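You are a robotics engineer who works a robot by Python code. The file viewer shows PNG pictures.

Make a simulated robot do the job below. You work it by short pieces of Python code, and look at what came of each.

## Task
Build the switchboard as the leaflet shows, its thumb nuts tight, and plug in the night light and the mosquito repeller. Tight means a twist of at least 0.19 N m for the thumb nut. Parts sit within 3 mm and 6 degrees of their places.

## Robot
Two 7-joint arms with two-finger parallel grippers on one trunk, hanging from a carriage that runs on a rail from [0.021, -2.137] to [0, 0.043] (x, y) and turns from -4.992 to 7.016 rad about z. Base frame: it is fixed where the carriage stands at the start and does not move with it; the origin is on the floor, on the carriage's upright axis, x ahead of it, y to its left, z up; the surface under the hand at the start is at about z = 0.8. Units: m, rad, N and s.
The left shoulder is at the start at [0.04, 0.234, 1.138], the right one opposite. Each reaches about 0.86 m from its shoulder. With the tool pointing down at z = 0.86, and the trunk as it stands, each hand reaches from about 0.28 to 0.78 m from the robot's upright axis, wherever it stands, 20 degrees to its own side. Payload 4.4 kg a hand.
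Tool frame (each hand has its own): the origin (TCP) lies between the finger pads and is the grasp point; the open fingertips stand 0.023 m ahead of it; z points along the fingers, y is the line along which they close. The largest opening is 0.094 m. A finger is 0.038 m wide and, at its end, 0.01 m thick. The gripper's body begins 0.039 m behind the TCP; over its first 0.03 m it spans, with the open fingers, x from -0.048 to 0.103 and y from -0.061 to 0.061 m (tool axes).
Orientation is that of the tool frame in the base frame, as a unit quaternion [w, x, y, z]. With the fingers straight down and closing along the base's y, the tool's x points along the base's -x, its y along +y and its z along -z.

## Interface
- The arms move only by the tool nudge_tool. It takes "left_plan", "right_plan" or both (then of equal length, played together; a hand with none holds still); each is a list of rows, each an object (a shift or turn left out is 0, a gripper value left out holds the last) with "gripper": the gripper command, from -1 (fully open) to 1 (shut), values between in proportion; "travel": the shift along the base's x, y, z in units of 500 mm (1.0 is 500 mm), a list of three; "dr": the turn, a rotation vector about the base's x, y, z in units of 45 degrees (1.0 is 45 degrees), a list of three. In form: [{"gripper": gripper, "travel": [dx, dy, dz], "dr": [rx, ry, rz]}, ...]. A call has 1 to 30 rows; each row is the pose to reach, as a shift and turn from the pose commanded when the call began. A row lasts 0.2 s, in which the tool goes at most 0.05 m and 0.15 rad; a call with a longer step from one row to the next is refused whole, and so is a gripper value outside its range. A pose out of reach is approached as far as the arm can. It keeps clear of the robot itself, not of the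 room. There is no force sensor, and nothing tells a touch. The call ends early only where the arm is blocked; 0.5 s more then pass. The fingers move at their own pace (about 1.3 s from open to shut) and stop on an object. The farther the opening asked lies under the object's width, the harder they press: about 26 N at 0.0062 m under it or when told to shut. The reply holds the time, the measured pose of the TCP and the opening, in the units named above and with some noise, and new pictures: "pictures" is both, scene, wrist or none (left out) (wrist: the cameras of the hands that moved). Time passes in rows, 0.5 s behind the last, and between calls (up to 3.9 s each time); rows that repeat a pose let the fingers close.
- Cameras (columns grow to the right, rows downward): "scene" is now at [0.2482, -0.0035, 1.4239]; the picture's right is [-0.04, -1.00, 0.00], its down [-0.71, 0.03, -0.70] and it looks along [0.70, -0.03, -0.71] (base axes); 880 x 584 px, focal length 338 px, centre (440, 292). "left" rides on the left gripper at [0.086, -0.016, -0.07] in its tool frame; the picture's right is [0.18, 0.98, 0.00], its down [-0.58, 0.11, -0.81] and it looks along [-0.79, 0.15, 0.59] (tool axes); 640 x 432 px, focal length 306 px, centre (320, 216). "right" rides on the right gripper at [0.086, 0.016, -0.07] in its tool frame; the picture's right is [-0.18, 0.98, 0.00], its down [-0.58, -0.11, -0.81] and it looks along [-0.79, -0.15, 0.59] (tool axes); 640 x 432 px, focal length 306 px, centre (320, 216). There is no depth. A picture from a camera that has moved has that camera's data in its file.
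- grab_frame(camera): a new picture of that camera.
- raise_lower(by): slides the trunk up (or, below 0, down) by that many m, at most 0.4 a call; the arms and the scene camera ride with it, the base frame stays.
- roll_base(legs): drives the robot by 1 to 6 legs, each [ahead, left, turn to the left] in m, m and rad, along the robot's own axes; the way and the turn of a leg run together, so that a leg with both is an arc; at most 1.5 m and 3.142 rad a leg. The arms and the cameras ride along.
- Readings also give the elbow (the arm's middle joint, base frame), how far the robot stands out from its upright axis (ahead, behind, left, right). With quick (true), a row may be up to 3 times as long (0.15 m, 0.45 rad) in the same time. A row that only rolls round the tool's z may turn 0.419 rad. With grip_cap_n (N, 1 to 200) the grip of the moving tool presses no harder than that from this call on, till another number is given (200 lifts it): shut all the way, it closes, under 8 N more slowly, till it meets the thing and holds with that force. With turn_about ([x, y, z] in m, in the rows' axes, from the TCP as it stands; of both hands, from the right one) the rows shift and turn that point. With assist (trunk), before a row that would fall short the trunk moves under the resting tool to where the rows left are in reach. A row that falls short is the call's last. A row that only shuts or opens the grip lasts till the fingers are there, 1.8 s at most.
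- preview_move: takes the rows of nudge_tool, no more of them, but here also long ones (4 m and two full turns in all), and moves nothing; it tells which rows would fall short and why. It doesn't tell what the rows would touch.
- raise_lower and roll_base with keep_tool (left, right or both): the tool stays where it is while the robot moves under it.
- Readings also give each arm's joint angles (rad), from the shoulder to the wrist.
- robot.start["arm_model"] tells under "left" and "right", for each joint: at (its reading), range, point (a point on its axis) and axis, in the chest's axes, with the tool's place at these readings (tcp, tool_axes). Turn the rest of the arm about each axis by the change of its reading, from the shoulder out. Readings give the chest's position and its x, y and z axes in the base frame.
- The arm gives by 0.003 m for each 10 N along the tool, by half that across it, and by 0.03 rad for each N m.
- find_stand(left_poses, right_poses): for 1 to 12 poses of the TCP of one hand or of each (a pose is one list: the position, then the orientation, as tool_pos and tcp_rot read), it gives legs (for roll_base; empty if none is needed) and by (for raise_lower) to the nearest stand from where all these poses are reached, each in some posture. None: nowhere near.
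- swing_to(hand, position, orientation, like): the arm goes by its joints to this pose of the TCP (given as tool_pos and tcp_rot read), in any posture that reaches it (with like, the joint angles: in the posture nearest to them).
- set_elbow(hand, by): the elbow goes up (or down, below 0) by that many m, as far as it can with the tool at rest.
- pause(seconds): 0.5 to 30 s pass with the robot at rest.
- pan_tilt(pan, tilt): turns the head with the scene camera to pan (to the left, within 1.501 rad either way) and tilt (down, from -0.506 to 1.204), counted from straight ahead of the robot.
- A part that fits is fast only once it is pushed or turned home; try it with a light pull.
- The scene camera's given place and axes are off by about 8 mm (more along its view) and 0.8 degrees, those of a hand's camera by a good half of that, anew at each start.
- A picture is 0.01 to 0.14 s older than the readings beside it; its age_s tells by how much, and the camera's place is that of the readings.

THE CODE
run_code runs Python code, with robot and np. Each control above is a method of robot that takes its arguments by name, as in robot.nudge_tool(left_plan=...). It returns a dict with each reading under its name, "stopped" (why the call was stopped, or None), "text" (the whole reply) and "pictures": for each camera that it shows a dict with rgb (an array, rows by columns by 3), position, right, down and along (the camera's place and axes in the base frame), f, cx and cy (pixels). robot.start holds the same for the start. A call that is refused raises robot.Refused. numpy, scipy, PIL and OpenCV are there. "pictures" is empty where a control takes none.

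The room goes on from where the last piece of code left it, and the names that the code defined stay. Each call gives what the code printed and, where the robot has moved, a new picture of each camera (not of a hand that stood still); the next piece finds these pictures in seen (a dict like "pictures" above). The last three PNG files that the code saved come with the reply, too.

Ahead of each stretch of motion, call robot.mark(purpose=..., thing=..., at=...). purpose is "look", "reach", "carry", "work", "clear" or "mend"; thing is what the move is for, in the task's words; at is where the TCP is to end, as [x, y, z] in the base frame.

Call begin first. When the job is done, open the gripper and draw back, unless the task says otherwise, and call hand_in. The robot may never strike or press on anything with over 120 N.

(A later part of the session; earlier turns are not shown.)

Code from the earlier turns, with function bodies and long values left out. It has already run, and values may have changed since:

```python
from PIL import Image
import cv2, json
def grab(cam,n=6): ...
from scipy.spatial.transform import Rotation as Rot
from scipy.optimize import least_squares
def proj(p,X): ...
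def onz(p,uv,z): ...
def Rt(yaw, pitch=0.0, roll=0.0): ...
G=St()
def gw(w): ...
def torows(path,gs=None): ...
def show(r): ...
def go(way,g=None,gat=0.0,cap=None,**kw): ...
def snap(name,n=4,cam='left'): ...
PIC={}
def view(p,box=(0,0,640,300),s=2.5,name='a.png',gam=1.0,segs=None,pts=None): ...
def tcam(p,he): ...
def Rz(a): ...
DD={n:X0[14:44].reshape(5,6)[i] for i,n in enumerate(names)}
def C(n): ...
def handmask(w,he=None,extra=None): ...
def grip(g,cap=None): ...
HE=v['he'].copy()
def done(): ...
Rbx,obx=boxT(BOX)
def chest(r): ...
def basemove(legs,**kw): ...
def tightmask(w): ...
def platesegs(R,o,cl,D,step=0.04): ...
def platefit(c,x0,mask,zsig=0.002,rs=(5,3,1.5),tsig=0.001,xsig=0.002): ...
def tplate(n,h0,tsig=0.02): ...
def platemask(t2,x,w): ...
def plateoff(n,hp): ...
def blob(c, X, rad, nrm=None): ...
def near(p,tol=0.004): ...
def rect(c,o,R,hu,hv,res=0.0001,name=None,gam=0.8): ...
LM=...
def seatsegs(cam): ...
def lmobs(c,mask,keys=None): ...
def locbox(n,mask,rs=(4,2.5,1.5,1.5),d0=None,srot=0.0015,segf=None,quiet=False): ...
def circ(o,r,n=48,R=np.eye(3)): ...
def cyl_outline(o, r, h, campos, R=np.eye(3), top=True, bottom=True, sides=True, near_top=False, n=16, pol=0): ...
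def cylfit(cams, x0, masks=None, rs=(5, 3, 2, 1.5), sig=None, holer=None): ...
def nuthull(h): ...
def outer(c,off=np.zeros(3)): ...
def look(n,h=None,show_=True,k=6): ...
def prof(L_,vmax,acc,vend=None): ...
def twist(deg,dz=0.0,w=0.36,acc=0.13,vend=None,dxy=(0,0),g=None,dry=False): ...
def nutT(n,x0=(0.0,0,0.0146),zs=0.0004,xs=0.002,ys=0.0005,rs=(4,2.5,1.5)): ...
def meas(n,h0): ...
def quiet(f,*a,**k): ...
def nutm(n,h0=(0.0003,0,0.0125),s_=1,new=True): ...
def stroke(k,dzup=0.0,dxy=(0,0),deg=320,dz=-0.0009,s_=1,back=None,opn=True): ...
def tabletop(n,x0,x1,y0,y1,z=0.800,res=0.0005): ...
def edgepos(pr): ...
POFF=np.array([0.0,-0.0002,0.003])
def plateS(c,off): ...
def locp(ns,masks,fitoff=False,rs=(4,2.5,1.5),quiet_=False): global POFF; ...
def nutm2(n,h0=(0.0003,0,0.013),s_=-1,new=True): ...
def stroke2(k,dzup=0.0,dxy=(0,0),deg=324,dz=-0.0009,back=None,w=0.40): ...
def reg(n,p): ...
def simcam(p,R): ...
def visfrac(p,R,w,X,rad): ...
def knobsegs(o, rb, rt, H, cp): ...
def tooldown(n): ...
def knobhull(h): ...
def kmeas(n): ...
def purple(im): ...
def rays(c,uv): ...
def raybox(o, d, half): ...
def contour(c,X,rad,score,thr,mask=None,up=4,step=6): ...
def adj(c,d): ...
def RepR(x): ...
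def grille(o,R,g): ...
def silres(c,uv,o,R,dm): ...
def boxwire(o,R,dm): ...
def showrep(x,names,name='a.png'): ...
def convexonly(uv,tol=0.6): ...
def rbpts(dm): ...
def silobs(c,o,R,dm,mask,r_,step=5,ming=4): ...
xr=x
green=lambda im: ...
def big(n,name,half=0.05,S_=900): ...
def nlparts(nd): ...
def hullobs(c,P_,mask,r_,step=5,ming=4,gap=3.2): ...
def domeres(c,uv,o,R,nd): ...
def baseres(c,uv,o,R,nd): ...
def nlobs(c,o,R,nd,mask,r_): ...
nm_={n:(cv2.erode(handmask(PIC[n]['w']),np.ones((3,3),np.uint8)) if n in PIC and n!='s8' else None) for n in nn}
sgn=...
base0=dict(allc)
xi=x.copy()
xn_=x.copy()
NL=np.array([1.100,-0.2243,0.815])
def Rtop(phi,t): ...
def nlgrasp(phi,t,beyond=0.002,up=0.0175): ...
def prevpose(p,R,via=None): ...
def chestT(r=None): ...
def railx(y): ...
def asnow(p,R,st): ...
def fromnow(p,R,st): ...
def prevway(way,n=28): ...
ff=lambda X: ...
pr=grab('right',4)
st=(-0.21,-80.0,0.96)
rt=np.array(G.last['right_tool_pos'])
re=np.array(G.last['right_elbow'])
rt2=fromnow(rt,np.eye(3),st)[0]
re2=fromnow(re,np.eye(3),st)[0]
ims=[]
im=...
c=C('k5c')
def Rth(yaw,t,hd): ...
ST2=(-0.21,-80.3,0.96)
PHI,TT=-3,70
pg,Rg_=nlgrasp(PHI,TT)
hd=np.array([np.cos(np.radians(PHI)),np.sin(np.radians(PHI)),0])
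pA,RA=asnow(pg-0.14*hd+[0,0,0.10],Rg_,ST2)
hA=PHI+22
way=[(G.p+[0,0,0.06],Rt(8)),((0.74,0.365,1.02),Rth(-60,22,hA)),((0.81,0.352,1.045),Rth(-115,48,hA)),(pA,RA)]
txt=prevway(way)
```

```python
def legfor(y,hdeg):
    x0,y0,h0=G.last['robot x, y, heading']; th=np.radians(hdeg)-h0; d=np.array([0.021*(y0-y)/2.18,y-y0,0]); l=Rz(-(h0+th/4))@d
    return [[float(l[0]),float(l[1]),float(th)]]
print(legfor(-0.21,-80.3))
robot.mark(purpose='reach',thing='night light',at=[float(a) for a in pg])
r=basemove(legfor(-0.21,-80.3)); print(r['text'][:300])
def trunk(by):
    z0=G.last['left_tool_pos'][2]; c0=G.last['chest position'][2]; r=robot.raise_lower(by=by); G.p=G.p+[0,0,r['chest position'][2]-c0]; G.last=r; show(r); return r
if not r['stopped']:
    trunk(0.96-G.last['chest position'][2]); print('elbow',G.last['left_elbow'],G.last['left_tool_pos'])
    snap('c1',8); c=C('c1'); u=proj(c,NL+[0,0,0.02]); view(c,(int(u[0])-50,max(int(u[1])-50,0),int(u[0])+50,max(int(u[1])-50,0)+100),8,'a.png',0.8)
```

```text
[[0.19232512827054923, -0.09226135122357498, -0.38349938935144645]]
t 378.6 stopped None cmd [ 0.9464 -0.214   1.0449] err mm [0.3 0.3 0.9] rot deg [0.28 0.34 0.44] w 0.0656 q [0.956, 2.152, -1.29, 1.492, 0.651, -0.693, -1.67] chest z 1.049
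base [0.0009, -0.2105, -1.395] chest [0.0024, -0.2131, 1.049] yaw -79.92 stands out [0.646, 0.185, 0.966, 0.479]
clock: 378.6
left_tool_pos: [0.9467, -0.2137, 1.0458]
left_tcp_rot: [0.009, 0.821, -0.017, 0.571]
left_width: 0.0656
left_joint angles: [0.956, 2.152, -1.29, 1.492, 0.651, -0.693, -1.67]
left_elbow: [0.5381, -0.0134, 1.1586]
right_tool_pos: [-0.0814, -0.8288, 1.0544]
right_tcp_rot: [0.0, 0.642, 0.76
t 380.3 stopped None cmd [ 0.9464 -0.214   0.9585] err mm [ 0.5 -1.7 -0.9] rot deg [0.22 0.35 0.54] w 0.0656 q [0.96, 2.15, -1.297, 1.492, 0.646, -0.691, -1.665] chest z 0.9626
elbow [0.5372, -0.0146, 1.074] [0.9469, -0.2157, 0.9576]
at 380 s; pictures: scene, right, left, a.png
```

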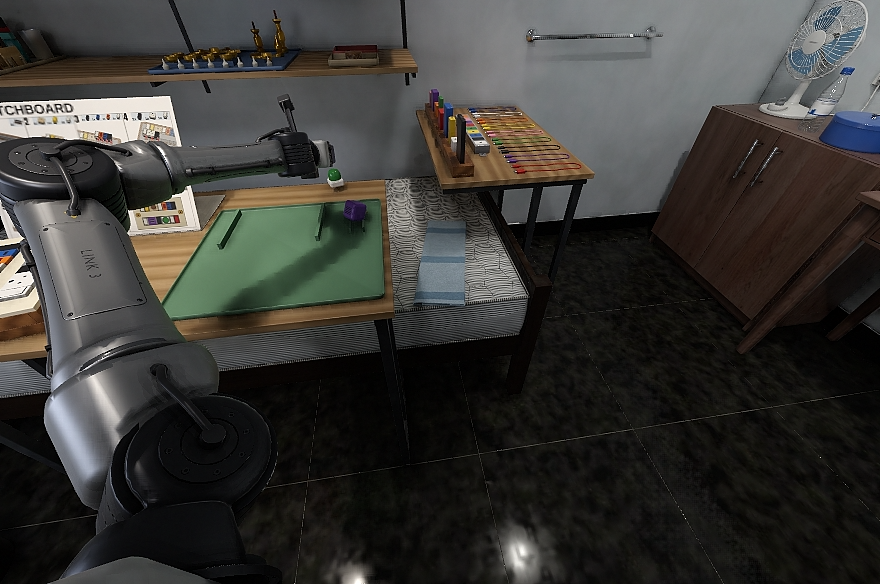

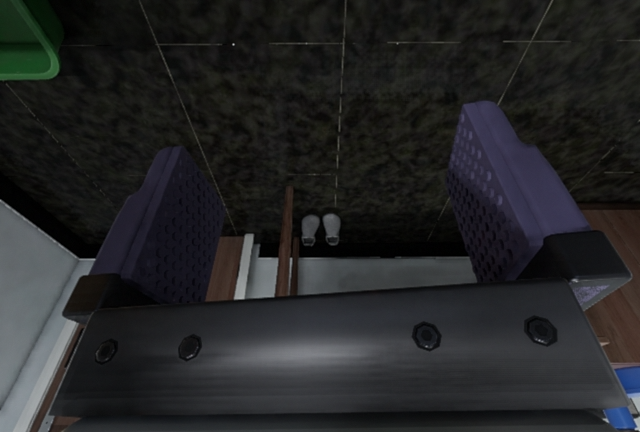

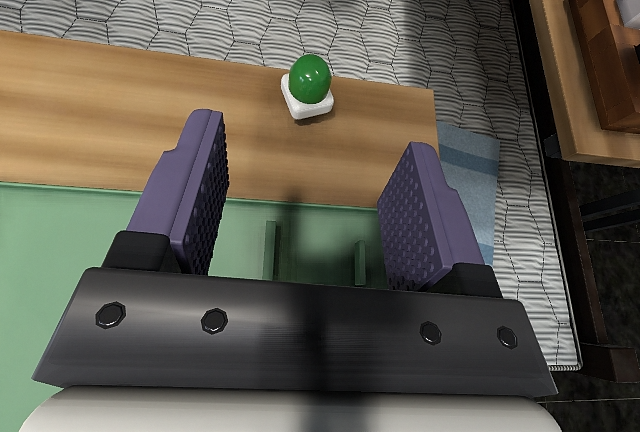

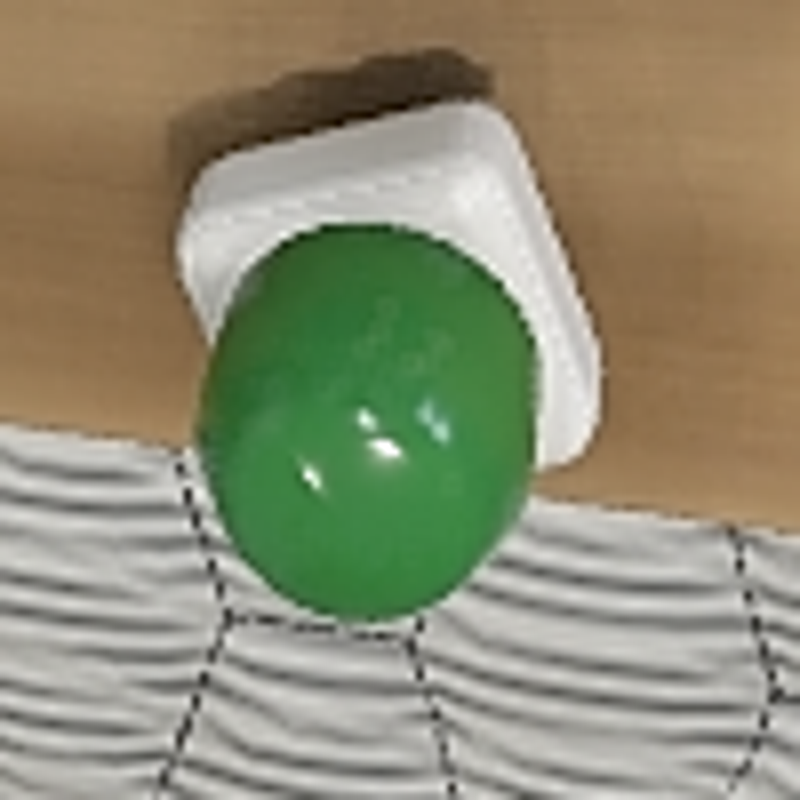

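```python
def hullmask(c,P_,dil=3,shape=(432,640)):
    m=np.zeros(shape,np.uint8); cv2.fillConvexPoly(m,cv2.convexHull(np.round(proj(c,P_)-0.5).astype(np.int32)),1); return cv2.dilate(m,np.ones((dil,dil),np.uint8))
def nlobs(c,o,R,nd,mask,r_):
    b,d=nlparts(nd); md=hullmask(c,o+d@R.T,3,c['rgb'].shape[:2])
    ub,Xb=hullobs(c,o+b@R.T,md if mask is None else md|mask,r_); ud,Xd=hullobs(c,o+d@R.T,mask,r_)
    k=((Xd-o)@R[:,2]>nd[2]+0.002) if len(ud) else np.zeros(0,bool); k2=((Xd-o)@R[:,2]<nd[2]+0.0003) if len(ud) else np.zeros(0,bool)
    return ub,ud[k],ud[k2]
def ringres(c,uv,o,R,nd):
    if len(uv)==0: return np.zeros(0)
    a=R.T@(c['position']-o); d=rays(c,uv)@R; t=(nd[2]-a[2])/d[:,2]; X=a+t[:,None]*d; rr_=np.hypot(X[:,0],X[:,1]); nrm=X[:,:2]/rr_[:,None]
    return (rr_-nd[4])*c['f']/t*np.sqrt(np.clip(1-(nrm*d[:,:2]).sum(1)**2,0.02,1))
def nlres(c,ob,o,R,nd): return np.r_[baseres(c,ob[0],o,R,nd),domeres(c,ob[1],o,R,nd),ringres(c,ob[2],o,R,nd)]
def nlfit(nn,x0,rs=(4,2.5,1.5,1.5)):
    x=np.r_[x0[:10],np.zeros(6*len(nn))]
    for r_ in rs:
        R=Rz(x[3]); ob={n:nlobs(adj(base0[n],x[10+6*i:16+6*i]),x[:3],R,x[4:10],nm_[n],r_*(1.3 if n[0]=='c' else 0.8 if n[0] in 'pl' else 0.6)) for i,n in enumerate(nn)}
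        def f(x):
            R=Rz(x[3]); out=[]
            for i,n in enumerate(nn):
                d=x[10+6*i:16+6*i]; e=nlres(adj(base0[n],d),ob[n],x[:3],R,x[4:10])/0.5; out+=[e/(1+e**2)**0.3,d/sgn[n]]
            return np.concatenate(out+[(x[4:10]-xi[4:10])/[0.004,0.004,0.004,0.001,0.003,0.005],[(x[4]-x[5])/0.0005]])
        so=least_squares(f,x,x_scale=0.001,max_nfev=8); x=so.x
    print(x[:3],np.degrees(x[3]).round(1),(x[4:10]*1000).round(2),[[len(k) for k in a] for a in ob.values()]); print('sd',(np.sqrt(np.diag(np.linalg.inv(so.jac.T@so.jac)))[:10]*1000).round(1)); print((x[10:].reshape(-1,6)*1000).round(1)); return x,ob
def shownl(c,o,R,nd,ob,name='a.png',S_=800):
    u=proj(c,o+R[:,2]*0.02); hs=int(0.04*c['f']/((o+R[:,2]*0.02-c['position'])@c['along'])); bx=(int(u[0])-hs,int(u[1])-hs,int(u[0])+hs,int(u[1])+hs)
    b,d=nlparts(nd); sg=[]
    for P_ in(o+b@R.T,o+d@R.T):
        hl=cv2.convexHull(proj(c,P_).astype(np.float32),returnPoints=False)[:,0]; sg+=[(P_[a],P_[b_]) for a,b_ in zip(hl,np.roll(hl,1))]
    view(c,bx,S_/(2*hs),name,0.8,sg,np.concatenate(ob))
base0['c1']=C('c1'); nm_['c1']=handmask(PIC['c1']['w']); sgn['c1']=np.r_[[0.0015]*3,[0.002]*3]
nn=['c1','p31','p32','p56','p57','R0','s8']; x0=xn_.copy(); x0[0]=1.098; x0[3]=np.radians(25)
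x,ob=nlfit(nn,x0,(6,4,2.5,1.5,1.5)); xn_=x.copy(); shownl(adj(base0['c1'],x[10:16]),x[:3],Rz(x[3]),x[4:10],ob['c1'])
```

```text
[ 1.0983 -0.2247  0.8132] 22.6 [39.12 39.2  19.74  5.   17.7  10.38] [[19, 18, 11], [9, 13, 7], [8, 7, 4], [6, 6, 4], [5, 7, 4], [5, 7, 4], [5, 6, 3]]
sd [ 2.2  0.7  1.  16.1  0.7  0.6  0.3  0.8  0.2  0.4]
[[ 0.8  1.2 -0.8  0.4 -0.1  0.5]
 [-0.1 -0.3  0.5 -0.3 -1.1 -0.7]
 [ 0.1 -0.2  0.6 -0.3 -1.2 -0.4]
 [-0.1  0.2 -0.3 -0.   0.7  0.4]
 [ 0.  -0.3 -0.1 -0.2  0.2 -0.7]
 [-0.6  0.7 -0.9  0.6  1.6  0.9]
 [-0.3 -0.5 -0.4 -0.1  0.3 -0.3]]
at 380 s; pictures: a.png
```

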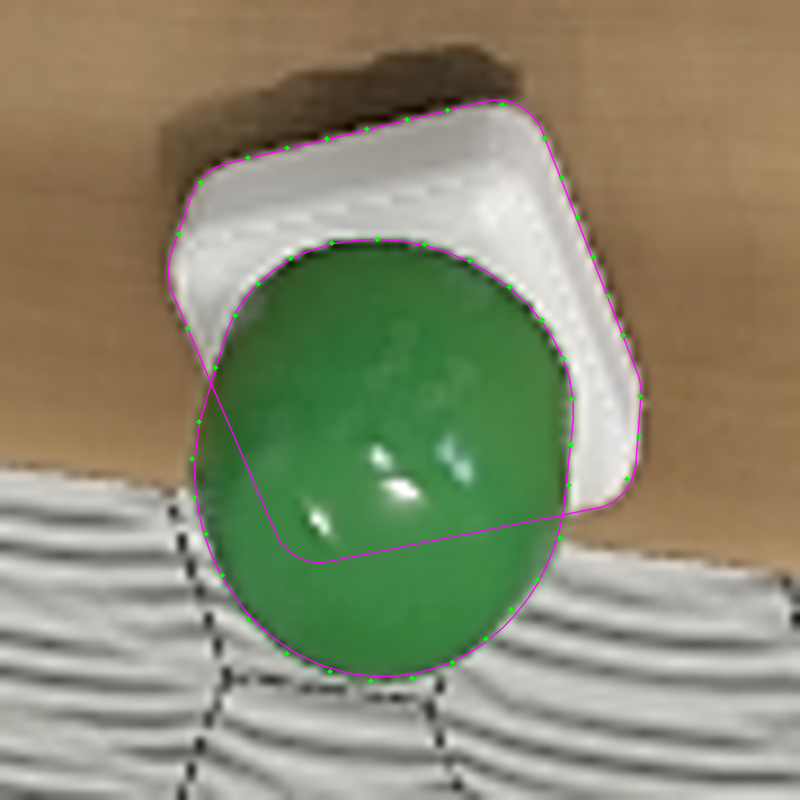

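```python
ND=xn_[4:10].copy(); NL=np.array([1.098,-0.2252,0.8135]); PHI=-2; TT=70
hd=np.array([np.cos(np.radians(PHI)),np.sin(np.radians(PHI)),0])
pg,Rg_=nlgrasp(PHI,TT,0.003,0.0215); print(pg)
way=[(pg-0.028*hd+[0,0,0.012],Rg_)]
txt=prevway(way+[(pg,Rg_)]); print(txt)
if 'every row' in txt:
    robot.mark(purpose='reach',thing='night light',at=[float(a) for a in pg])
    go(way,v=0.028,acc=0.009,vend=0.006); print('elbow',G.last['left_elbow'])
    snap('c2',8); base0['c2']=C('c2'); nm_['c2']=handmask(PIC['c2']['w']); sgn['c2']=np.r_[[0.0015]*3,[0.002]*3]
    nn=['c2','c1','p31','p32','p56','p57','R0','s8']
    x,ob=nlfit(nn,xn_,(6,4,2.5,1.5,1.5)); xn_=x.copy(); c=adj(base0['c2'],x[10:16]); shownl(c,x[:3],Rz(x[3]),x[4:10],ob['c2'])
```

```text
[ 1.0859 -0.2248  0.8607]
every row is in reach
t 382.2 stopped None cmd [ 1.0579 -0.2238  0.8727] err mm [ 1.   0.  -2.2] rot deg [0.34 0.45 0.13] w 0.0656 q [0.915, 1.761, -1.379, 0.815, 0.766, -0.384, -1.822] chest z 0.9632
elbow [0.6027, -0.1179, 0.9947]
[ 1.098  -0.2246  0.8132] 22.2 [39.37 39.62 19.96  6.   17.72 10.49] [[33, 26, 21], [18, 18, 11], [9, 13, 7], [9, 7, 4], [6, 6, 4], [5, 7, 4], [4, 7, 3], [5, 6, 3]]
sd [1.4 0.6 0.9 6.7 0.4 0.4 0.3 0.4 0.1 0.3]
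[[ 0.  -0.5 -0.6 -0.1  0.2  0. ]
 [ 0.7  1.2 -0.9  0.5 -0.1  0.4]
 [-0.1 -0.3  0.6 -0.3 -1.2 -0.6]
 [ 0.1 -0.2  0.6 -0.3 -1.4 -0.3]
 [-0.2  0.3 -0.3  0.   0.6  0.5]
 [ 0.  -0.2 -0.  -0.2  0.  -0.5]
 [-0.6  0.8 -0.8  0.7  1.4  1. ]
 [-0.3 -0.5 -0.3 -0.1  0.2 -0.3]]
at 382 s; pictures: scene, left, a.png
```

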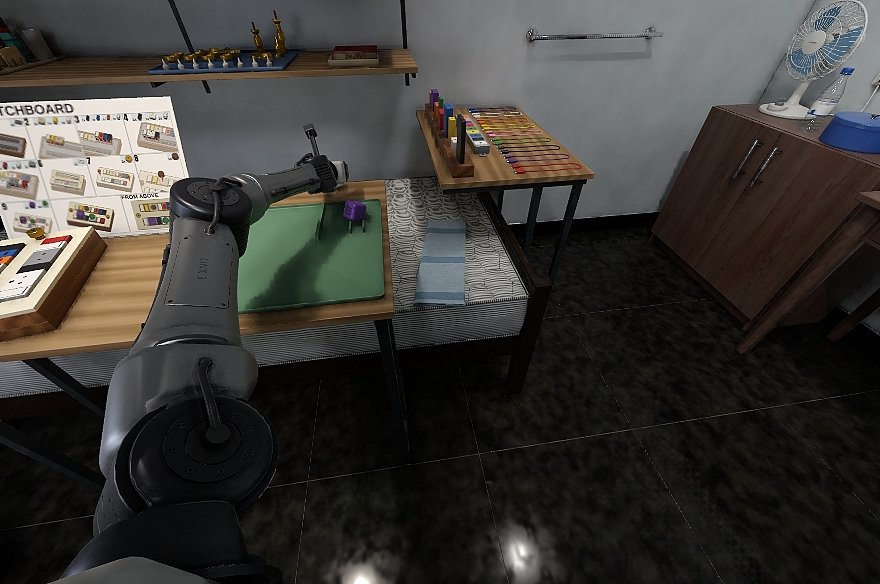

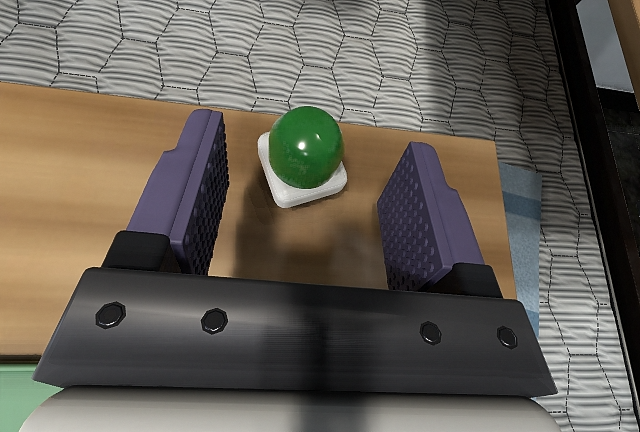

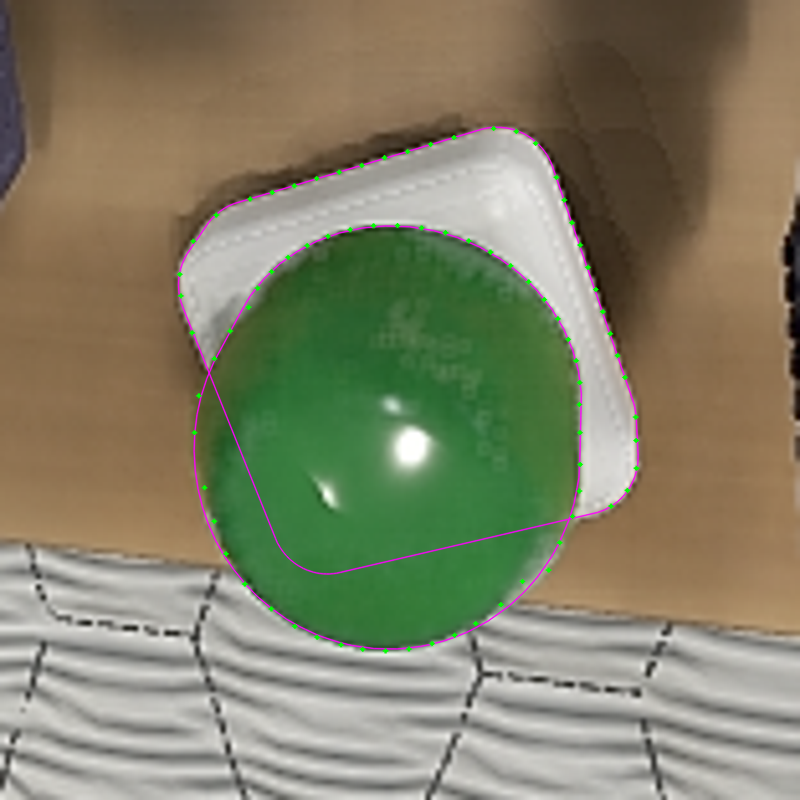

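```python
ND=xn_[4:10].copy(); NL=xn_[:3].copy(); ta=C('c2')['t']+xn_[10:13]; Ra=C('c2')['R']; print('tool-cmd',(ta-G.p)*1000)
pg,Rg_=nlgrasp(PHI,TT,0.003,0.0226); tgt=pg-(ta-G.p)*[0.8,0.8,1.0]; print(tgt)
way=[(tgt,Rg_)]; txt=prevway(way); print(txt)
def nlT(n,o0,R0_,free=False,rs=(6,4,2.5,1.5),sig=None):
    # pose of the night light in this picture's own frame, with fixed shape
    c=C(n); m=tightmask(PIC[n]['w']+0.001); x=np.zeros(6); sig=np.array([0.005]*3+([0.1]*3 if free else [0.004,0.004,0.05])) if sig is None else sig
    T_=lambda x:(o0+x[:3],Rot.from_rotvec(x[3:]).as_matrix()@R0_)
    for r_ in rs:
        ob=nlobs(c,*T_(x),ND,m,r_)
        def f(x):
            e=nlres(c,ob,*T_(x),ND)/0.4; return np.r_[e/(1+e**2)**0.3,x/sig]
        so=least_squares(f,x,x_scale=0.001,max_nfev=10); x=so.x
    o,R=T_(x); e=nlres(c,ob,o,R,ND); print(n,'n',[len(a) for a in ob],'med %.2f'%np.median(abs(e)),'sd',(np.sqrt(np.diag(np.linalg.inv(so.jac.T@so.jac)))*1000).round(2))
    return o,R,ob
if 'every row' in txt:
    robot.mark(purpose='reach',thing='night light',at=[float(a) for a in tgt])
    go(way,g=gw(0.052),v=0.01,acc=0.005,vend=0.003); print('elbow',G.last['left_elbow'])
    snap('c3',8); c=C('c3'); o,R,ob=nlT('c3',NL,Rz(xn_[3])); shownl(c,o,R,ND,ob)
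    cor=c['t']+c['R']@np.array([-0.019,0,0.023]); print('NL',o,'finger corner rel. base top centre (along, left, up)',(Rz(np.radians(PHI)).T@(cor-o-[0,0,ND[2]])*1000).round(2), 'dome axis in tool y',((c['R'].T@(o+[0,0,0.026]-c['t']))*1000).round(2))
```

```text
tool-cmd [ 0.8844 -0.8352 -2.7354]
[ 1.0852 -0.2235  0.8642]
every row is in reach
t 383.7 stopped None cmd [ 1.0852 -0.2235  0.8642] err mm [-1.3 -0.5 -1.4] rot deg [0.34 0.45 0.13] w 0.0517 q [0.902, 1.599, -1.276, 0.482, 1.115, -0.298, -2.292] chest z 0.9632
elbow [0.6143, -0.1664, 0.9574]
c3 n [37, 29, 18] med 0.21 sd [0.07 0.06 0.23 2.86 3.34 5.3 ]
NL [ 1.0972 -0.2243  0.8132] finger corner rel. base top centre (along, left, up) [ 2.01 -0.46  3.96] dome axis in tool y [-17.75  -0.47  20.4 ]
at 384 s; pictures: scene, left, a.png
```

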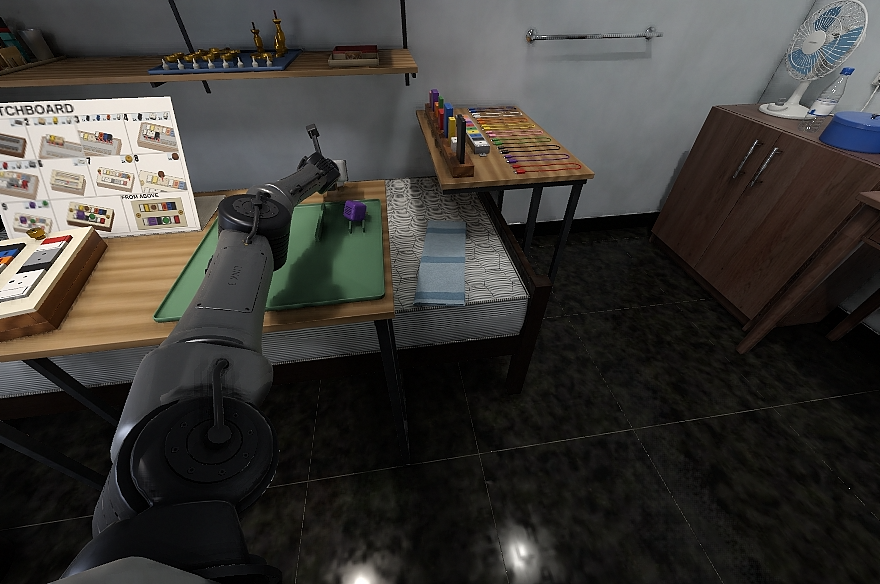

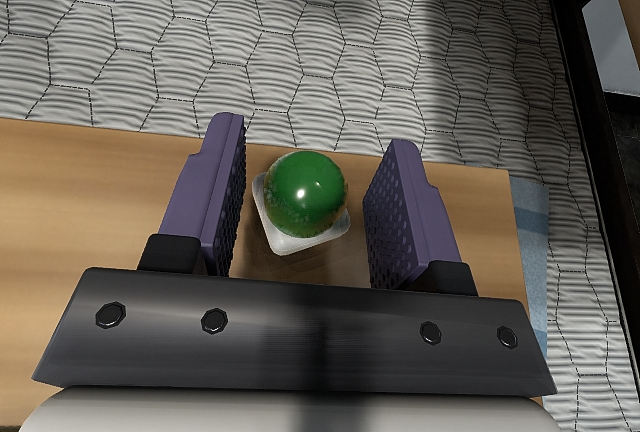

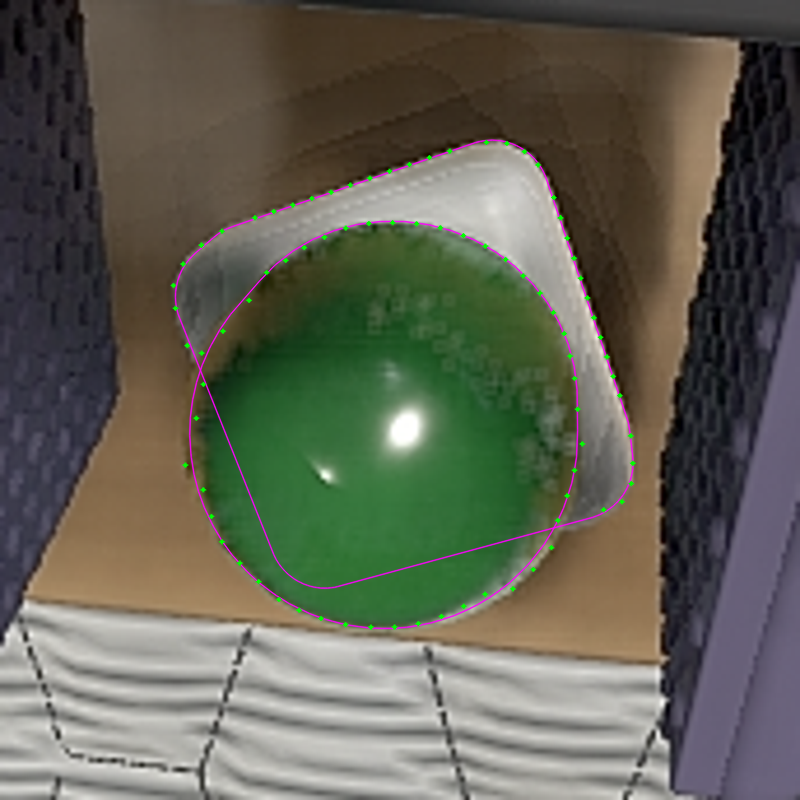

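```python
tgt=G.p+np.array([0.0018,0.0002,-0.0022]); robot.mark(purpose='reach',thing='night light',at=[float(a) for a in tgt])
go([(tgt,G.R)],g=gw(0.046),v=0.003,acc=0.002)
snap('c4',6); c=C('c4'); o,R,ob=nlT('c4',o,R); cor=c['t']+c['R']@np.array([-0.019,0,0.023]); e=Rz(np.radians(PHI)).T@(cor-o-[0,0,ND[2]])*1000; print('finger corner',e.round(2)); o4,R4=o,R
if e[0]>1.0 and abs(e[1])<1.3 and 0.5<e[2]<4:
    grip(1.0); snap('c5',6); c=C('c5'); o,R,ob=nlT('c5',o,R,True); shownl(c,o,R,ND,ob); print(o,np.degrees(Rot.from_matrix(R).as_rotvec()).round(2))
```

```text
t 385.2 stopped None cmd [ 1.087  -0.2233  0.862 ] err mm [ 0.5 -0.8 -1.1] rot deg [0.34 0.45 0.13] w 0.0458 q [0.909, 1.578, -1.267, 0.438, 1.175, -0.29, -2.372] chest z 0.9632
c4 n [33, 27, 18] med 0.20 sd [0.07 0.07 0.23 2.95 3.29 5.47]
finger corner [4.43 0.92 1.85]
t 386.2 stopped None cmd [ 1.087  -0.2233  0.862 ] err mm [ 0.5 -0.6 -1.1] rot deg [0.34 0.45 0.13] w 0.0349 q [0.909, 1.578, -1.267, 0.438, 1.175, -0.29, -2.372] chest z 0.9632
c5 n [22, 20, 18] med 0.16 sd [0.09 0.11 0.33 5.65 6.57 7.08]
[ 1.0979 -0.2245  0.812 ] [-0.06  1.09 22.62]
at 386 s; pictures: scene, left, a.png
```

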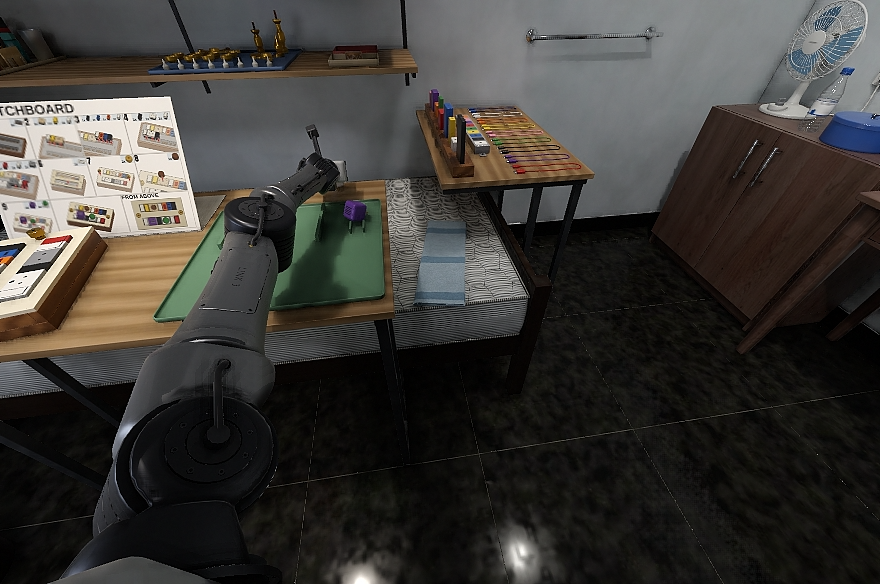

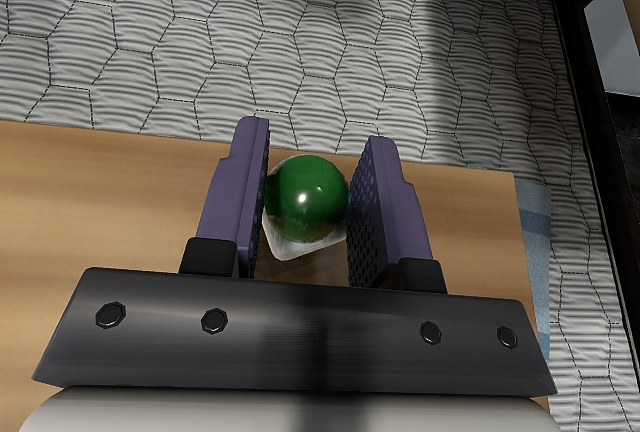

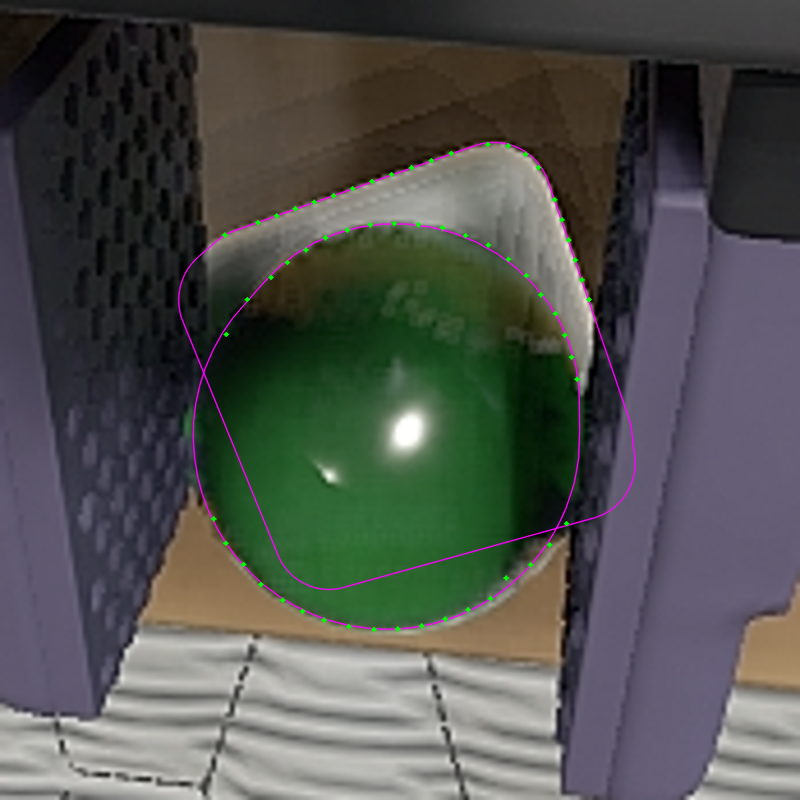

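```python
ND=ND*1.011; o,R,ob=nlT('c5',o,R,True); c=C('c5'); HN=(c['R'].T@(o-c['t']),c['R'].T@R); print(HN[0]*1000,o,np.degrees(Rot.from_matrix(R).as_rotvec()).round(2))
GS=obx+Rbx@((LM['g1'][0]+LM['g2'][0])/2); WS=obx+Rbx@((LM['w1'][0]+LM['w2'][0])/2); print(GS,WS)
def toolfor(o,R,H): Rt_=R@H[1].T; return o-Rt_@H[0],Rt_
ST3=(-0.2131,-50.0,0.963)
def railx(y): return 0.0024
pH,RH=toolfor(GS+[0,0,0.060],Rbx,HN); pI,RI=toolfor(GS,Rbx,HN); print(pH,np.round(RH,3))
RepC=xr[:3]-RepR(xr)[:,2]*xr[8]/2; hR=np.degrees(xr[3])+90; Rp=Rt(hR,25); pp_=RepC-Rp@[0,0,0.0175]; print('rep centre',RepC,hR,pp_)
HR=(Rp.T@(xr[:3]-RepR(xr)[:,2]*xr[8]-pp_),Rp.T@RepR(xr)); 
for fl in(0,np.pi):
    pW,RW=toolfor(WS,Rbx@Rz(fl),HR); print(fl,pW,np.round(RW[:,2],2))
pW,RW=toolfor(WS,Rbx@Rz(np.pi),HR)
w1=[(G.p+[-0.006,0,0.035],G.R),asnow(pH,RH,ST3)]
w2=w1+[asnow(pI,RI,ST3)]
w3=w2+[asnow(pI+[-0.02,0,0.08],RI,ST3),asnow((0.80,0.0,0.98),Rth(-120,45,-30),ST3),asnow(pp_+[0,0,0.07],Rp,ST3),asnow(pp_,Rp,ST3)]
w4=w3+[asnow(pp_+[0,0,0.08],Rp,ST3),asnow(pW+[0,0,0.06],RW,ST3),asnow(pW,RW,ST3)]
for w_ in(w1,w2,w3,w4): print(robot.preview_move(left_plan=torows([(a[0],a[1],0) for a in w_]))['text'])
```

```text
c5 n [22, 20, 18] med 0.17 sd [0.09 0.12 0.34 5.67 6.61 7.06]
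[-43.8862   0.6199  27.8338] [ 1.0984 -0.2246  0.8103] [-0.05  1.09 22.63]
[0.7539 0.3052 0.8613] [0.6805 0.2889 0.8613]
[0.7425 0.3078 0.972 ] [[ 0.322 -0.207  0.924]
 [-0.077 -0.978 -0.193]
 [ 0.944 -0.009 -0.331]]
rep centre [ 0.8977 -0.2903  0.8339] -49.687791973699575 [ 0.8929 -0.2847  0.8498]
0 [0.6781 0.2999 0.8955] [ 0.14 -0.63 -0.76]
3.141592653589793 [0.6829 0.2779 0.8955] [-0.14  0.63 -0.76]
every row is in reach
every row is in reach
every row is in reach
every row is in reach
at 386 s; pictures: scene
```

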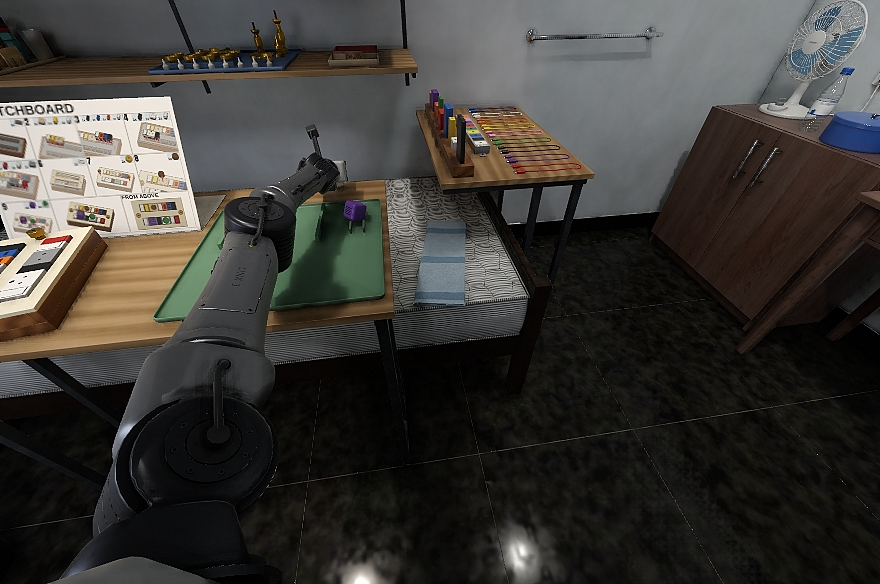

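```python
robot.mark(purpose='carry',thing='night light',at=[float(a) for a in pI])
go(w1,v=0.035,acc=0.01,rad=0.02); print('elbow',G.last['left_elbow'])
snap('c6',3); c=C('c6'); o,R,ob=nlT('c6',c['t']+c['R']@HN[0],c['R']@HN[1],True); H6=(c['R'].T@(o-c['t']),c['R'].T@R); print(H6[0]*1000,np.degrees(Rot.from_matrix(H6[1]@HN[1].T).as_rotvec()).round(2))
if G.last['left_width']>0.03 and np.linalg.norm(H6[0]-HN[0])<0.005 and G.last['left_elbow'][2]>0.96:
    h0=np.degrees(np.arctan2(chest(G.last)[1,0],chest(G.last)[0,0]))
    basemove([[0.0,0.0,float(np.radians(-50-h0))]]); print('elbow',G.last['left_elbow'])
    snap('c7',8)
```

```text
t 388.7 stopped None cmd [ 0.9034 -0.1314  0.9722] err mm [-0.6  0.1 -2.4] rot deg [0.52 0.25 0.32] w 0.0349 q [0.604, 2.374, -1.663, 1.377, 1.093, 0.59, -2.009] chest z 0.9612
elbow [0.4933, -0.0205, 1.1631]
c6 n [22, 17, 18] med 0.12 sd [0.09 0.13 0.33 7.39 4.94 7.22]
[-43.4581   0.5795  27.7731] [0.08 0.06 0.44]
t 390.7 stopped None cmd [0.7472 0.3004 0.9722] err mm [-0.5 -0.1 -4. ] rot deg [0.42 0.41 0.27] w 0.0349 q [0.604, 2.374, -1.663, 1.377, 1.094, 0.59, -2.009] chest z 0.9612
base [0.0016, -0.2134, -0.883] chest [0.0028, -0.2134, 0.9612] yaw -50.48 stands out [0.647, 0.178, 0.94, 0.479]
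elbow [0.3339, 0.1929, 1.1658]
at 391 s; pictures: scene, right, left
```

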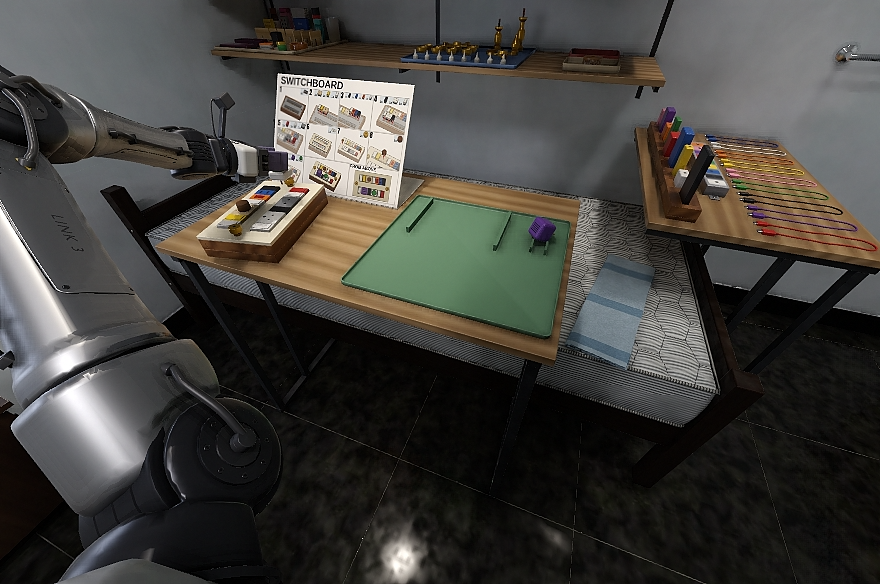

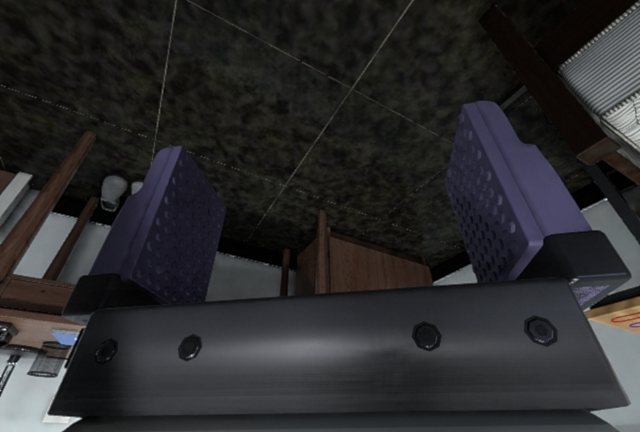

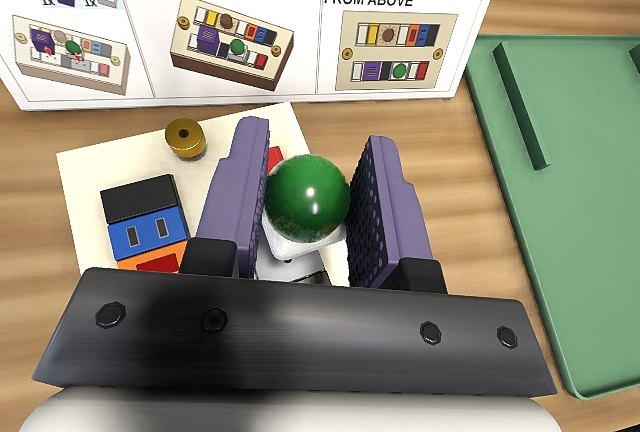

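```python
def nlhull(H): 
    b,d=nlparts(ND); return [H[0]+b[::6]@H[1].T,H[0]+d[::4]@H[1].T]
LM['nut0']=(np.array([0.118,0,0.0073+0.0204]),0.0032,0.4)
def mk7(n,H): return tightmask(PIC[n]['w']+0.002)|np.bitwise_or.reduce([hullmask(tcam(PIC[n],HE),P_,7) for P_ in nlhull(H)])
locp(['c7'],[mk7('c7',H6)],rs=(8,5,3,1.5)); c=C('c7')
view(c,(20,70,420,300),2.8,'a.png',0.9,[a[:2] for a in plateS(c['position'],POFF)],[proj(c,obx+Rbx@v[0]) for v in LM.values()])
for n in('n5',): locp([n],[handmask(PIC[n]['w'],extra=nuthull(np.array([0,0,0.0146])))])
o_=obx+Rbx@np.array([0.0625,0.04,0.0137])
ims=[rect(C(n),o_,Rbx,0.042,0.028,0.00015) for n in('c7','n5','m5a','b3')]
Image.fromarray(np.hstack(ims)).save('b.png')
```

```text
c7 d [-0.78  0.77 -0.28 -0.12  0.31  2.52] sd [0.44 0.41 0.44] edges 37 med 0.05 lm 1 0.68 tcp-cmd [-1.    0.41 -3.47]
n5 d [ 0.31 -0.98 -1.11 -0.12 -0.25 -0.2 ] sd [0.36 0.2  0.17] edges 50 med 0.02 lm 0 0.00 tcp-cmd [-0.74 -1.4   0.52]
at 391 s; pictures: a.png, b.png
```

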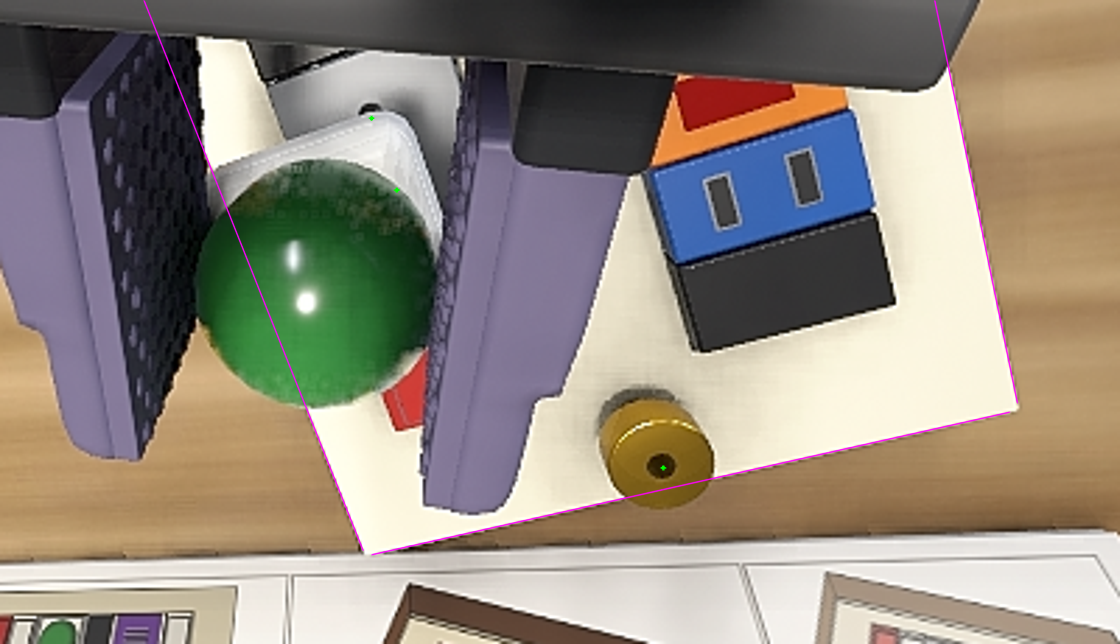

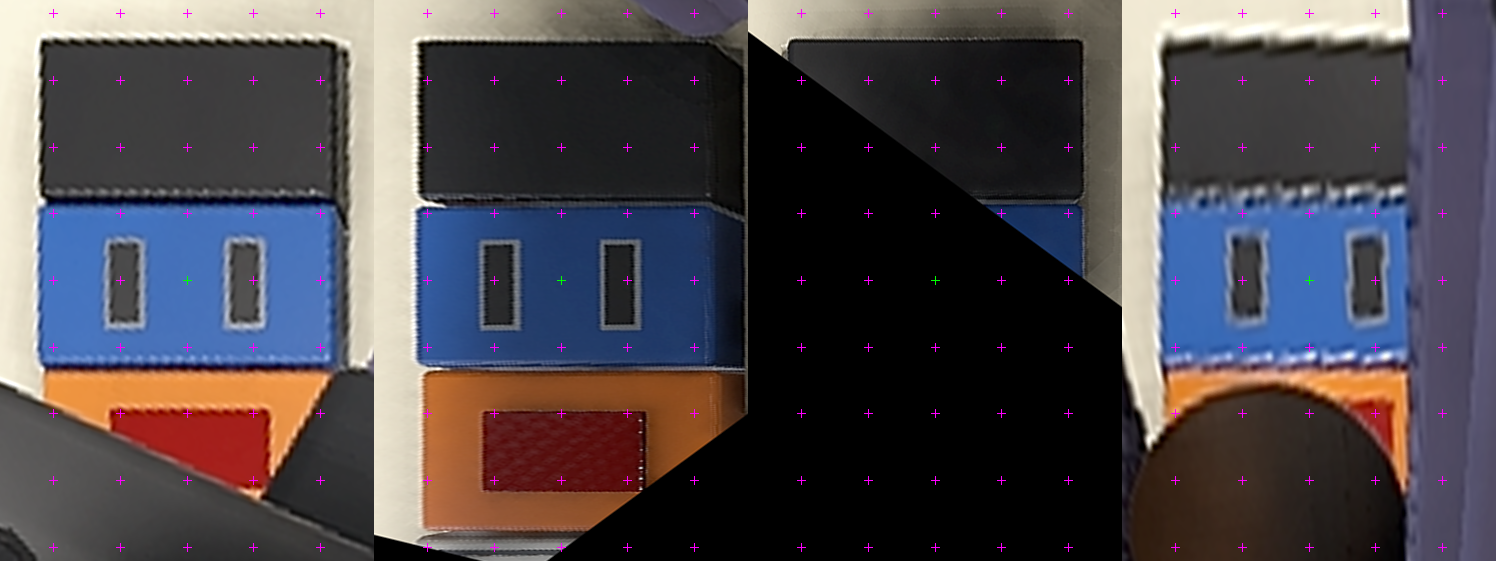

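```python
_plateS=plateS
def plateS(c,off):
    S_=_plateS(c,off); P_=lambda u,v,z=0.0141:obx+Rbx@np.array([u,v,z])
    for v0 in(0.049,0.0311):
        u0=0.0618
        for s in(-1,1):
            S_+=[(P_(u0-0.0055,v0+s*0.0022),P_(u0+0.0055,v0+s*0.0022),s*Rbx[:,1],1),(P_(u0+s*0.006,v0-0.002),P_(u0+s*0.006,v0+0.002),s*Rbx[:,0],1)]
    return S_
def nlmeas(n,H,new=True,rs=(6,4,2.5,1.5)):
    if new: snap(n,8)
    DD.pop(n,None); locp([n],[mk7(n,H)],rs=rs); c=C(n)
    o,R,ob=nlT(n,c['t']+c['R']@H[0],c['R']@H[1],True,sig=np.array([0.003]*3+[0.03]*3)); Hn=(c['R'].T@(o-c['t']),c['R'].T@R)
    tip=o-R[:,2]*0.012
    print('in hand',(Hn[0]*1000).round(2),np.degrees(Rot.from_matrix(Hn[1]@HN[1].T).as_rotvec()).round(2),'| base underside rel. socket (u,v,z)',(Rbx.T@(o-GS)*1000).round(2),'tips',(Rbx.T@(tip-GS)*1000).round(2),'rot',np.degrees(Rot.from_matrix(Rbx.T@R).as_rotvec()).round(2))
    return o,R,ob,Hn
o,R,ob,H7=nlmeas('c7',H6,False); shownl(C('c7'),o,R,ND,ob)
def corr(o,R,o_des,R_des,gr=1.0):
    # command that takes the held thing from its measured pose to the wanted one
    A=Rot.from_rotvec(gr*Rot.from_matrix(R_des@R.T).as_rotvec()).as_matrix(); return o_des+A@(G.p-o),A@G.R
Hm=((H6[0]+H7[0]+HN[0])/3,Rot.from_matrix(np.array([H6[1],H7[1],HN[1]])).mean().as_matrix()); c=C('c7')
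p_,R_=corr(c['t']+c['R']@Hm[0],c['R']@Hm[1],GS+[0,0,0.019],Rbx); print(p_,np.degrees(Rot.from_matrix(R_@G.R.T).as_rotvec()).round(2))
```

```text
c7 d [-0.77  0.65 -0.27  0.12  0.26  2.9 ] sd [0.42 0.38 0.43] edges 40 med 0.05 lm 1 0.77 tcp-cmd [-0.99  0.3  -3.47]
c7 n [21, 17, 18] med 0.12 sd [0.08 0.12 0.3  5.63 5.57 7.15]
in hand [-43.17   0.56  27.76] [0.11 0.71 0.14] | base underside rel. socket (u,v,z) [ 2.06 -7.46 57.35] tips [ 2.16 -7.41 45.35] rot [ 0.23 -0.48  0.02]
[0.7436 0.3077 0.9341] [-0.47 -0.02  0.04]
at 391 s; pictures: a.png
```

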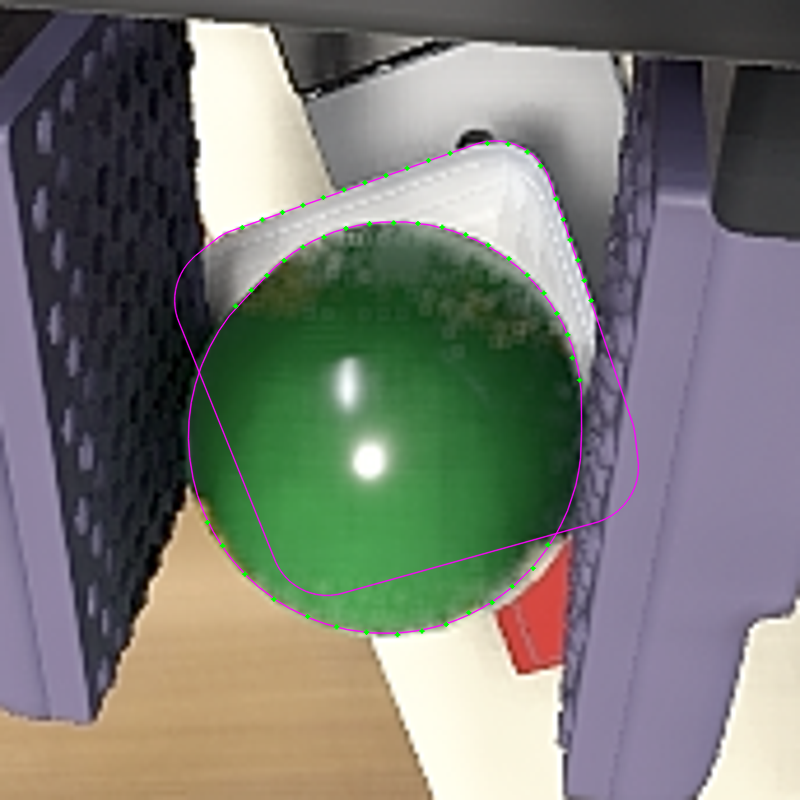

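```python
robot.mark(purpose='carry',thing='night light',at=[float(a) for a in p_])
go([(p_+[0,0,0.015],R_),(p_,R_)],v=0.015,acc=0.006,vend=0.004,rad=0.012); print('elbow',G.last['left_elbow'])
o,R,ob,H8=nlmeas('c8',Hm); c=C('c8')
view(c,(0,20,440,300),2.6,'a.png',0.9,[a[:2] for a in plateS(c['position'],POFF) if (np.array(a[:2])-c['position']).dot(c['along']).min()>0.02],[proj(c,obx+Rbx@v[0]) for v in LM.values()])
Image.fromarray(grab('scene',6)['rgb'][120:240,190:350]).resize((1120,840),Image.BICUBIC).save('b.png')
```

```text
t 391.9 stopped None cmd [0.7436 0.3077 0.9341] err mm [-0.5  0.9 -2. ] rot deg [0.38 0.23 0.32] w 0.0349 q [0.705, 2.33, -1.724, 1.372, 1.096, 0.576, -2.084] chest z 0.9612
elbow [0.3327, 0.2122, 1.1374]
c8 d [-0.49  0.22 -0.23  1.    0.08  3.28] sd [0.3  0.24 0.25] edges 68 med 0.06 lm 1 1.05 tcp-cmd [-0.86  1.01 -2.21]
c8 n [21, 19, 17] med 0.12 sd [0.08 0.14 0.35 7.41 5.73 7.5 ]
in hand [-42.48   0.7   27.46] [-0.45  0.95 -0.47] | base underside rel. socket (u,v,z) [ 0.36  0.57 21.37] tips [0.45 0.35 9.37] rot [-1.02 -0.41 -0.27]
at 392 s; pictures: scene, left, a.png, b.png
```

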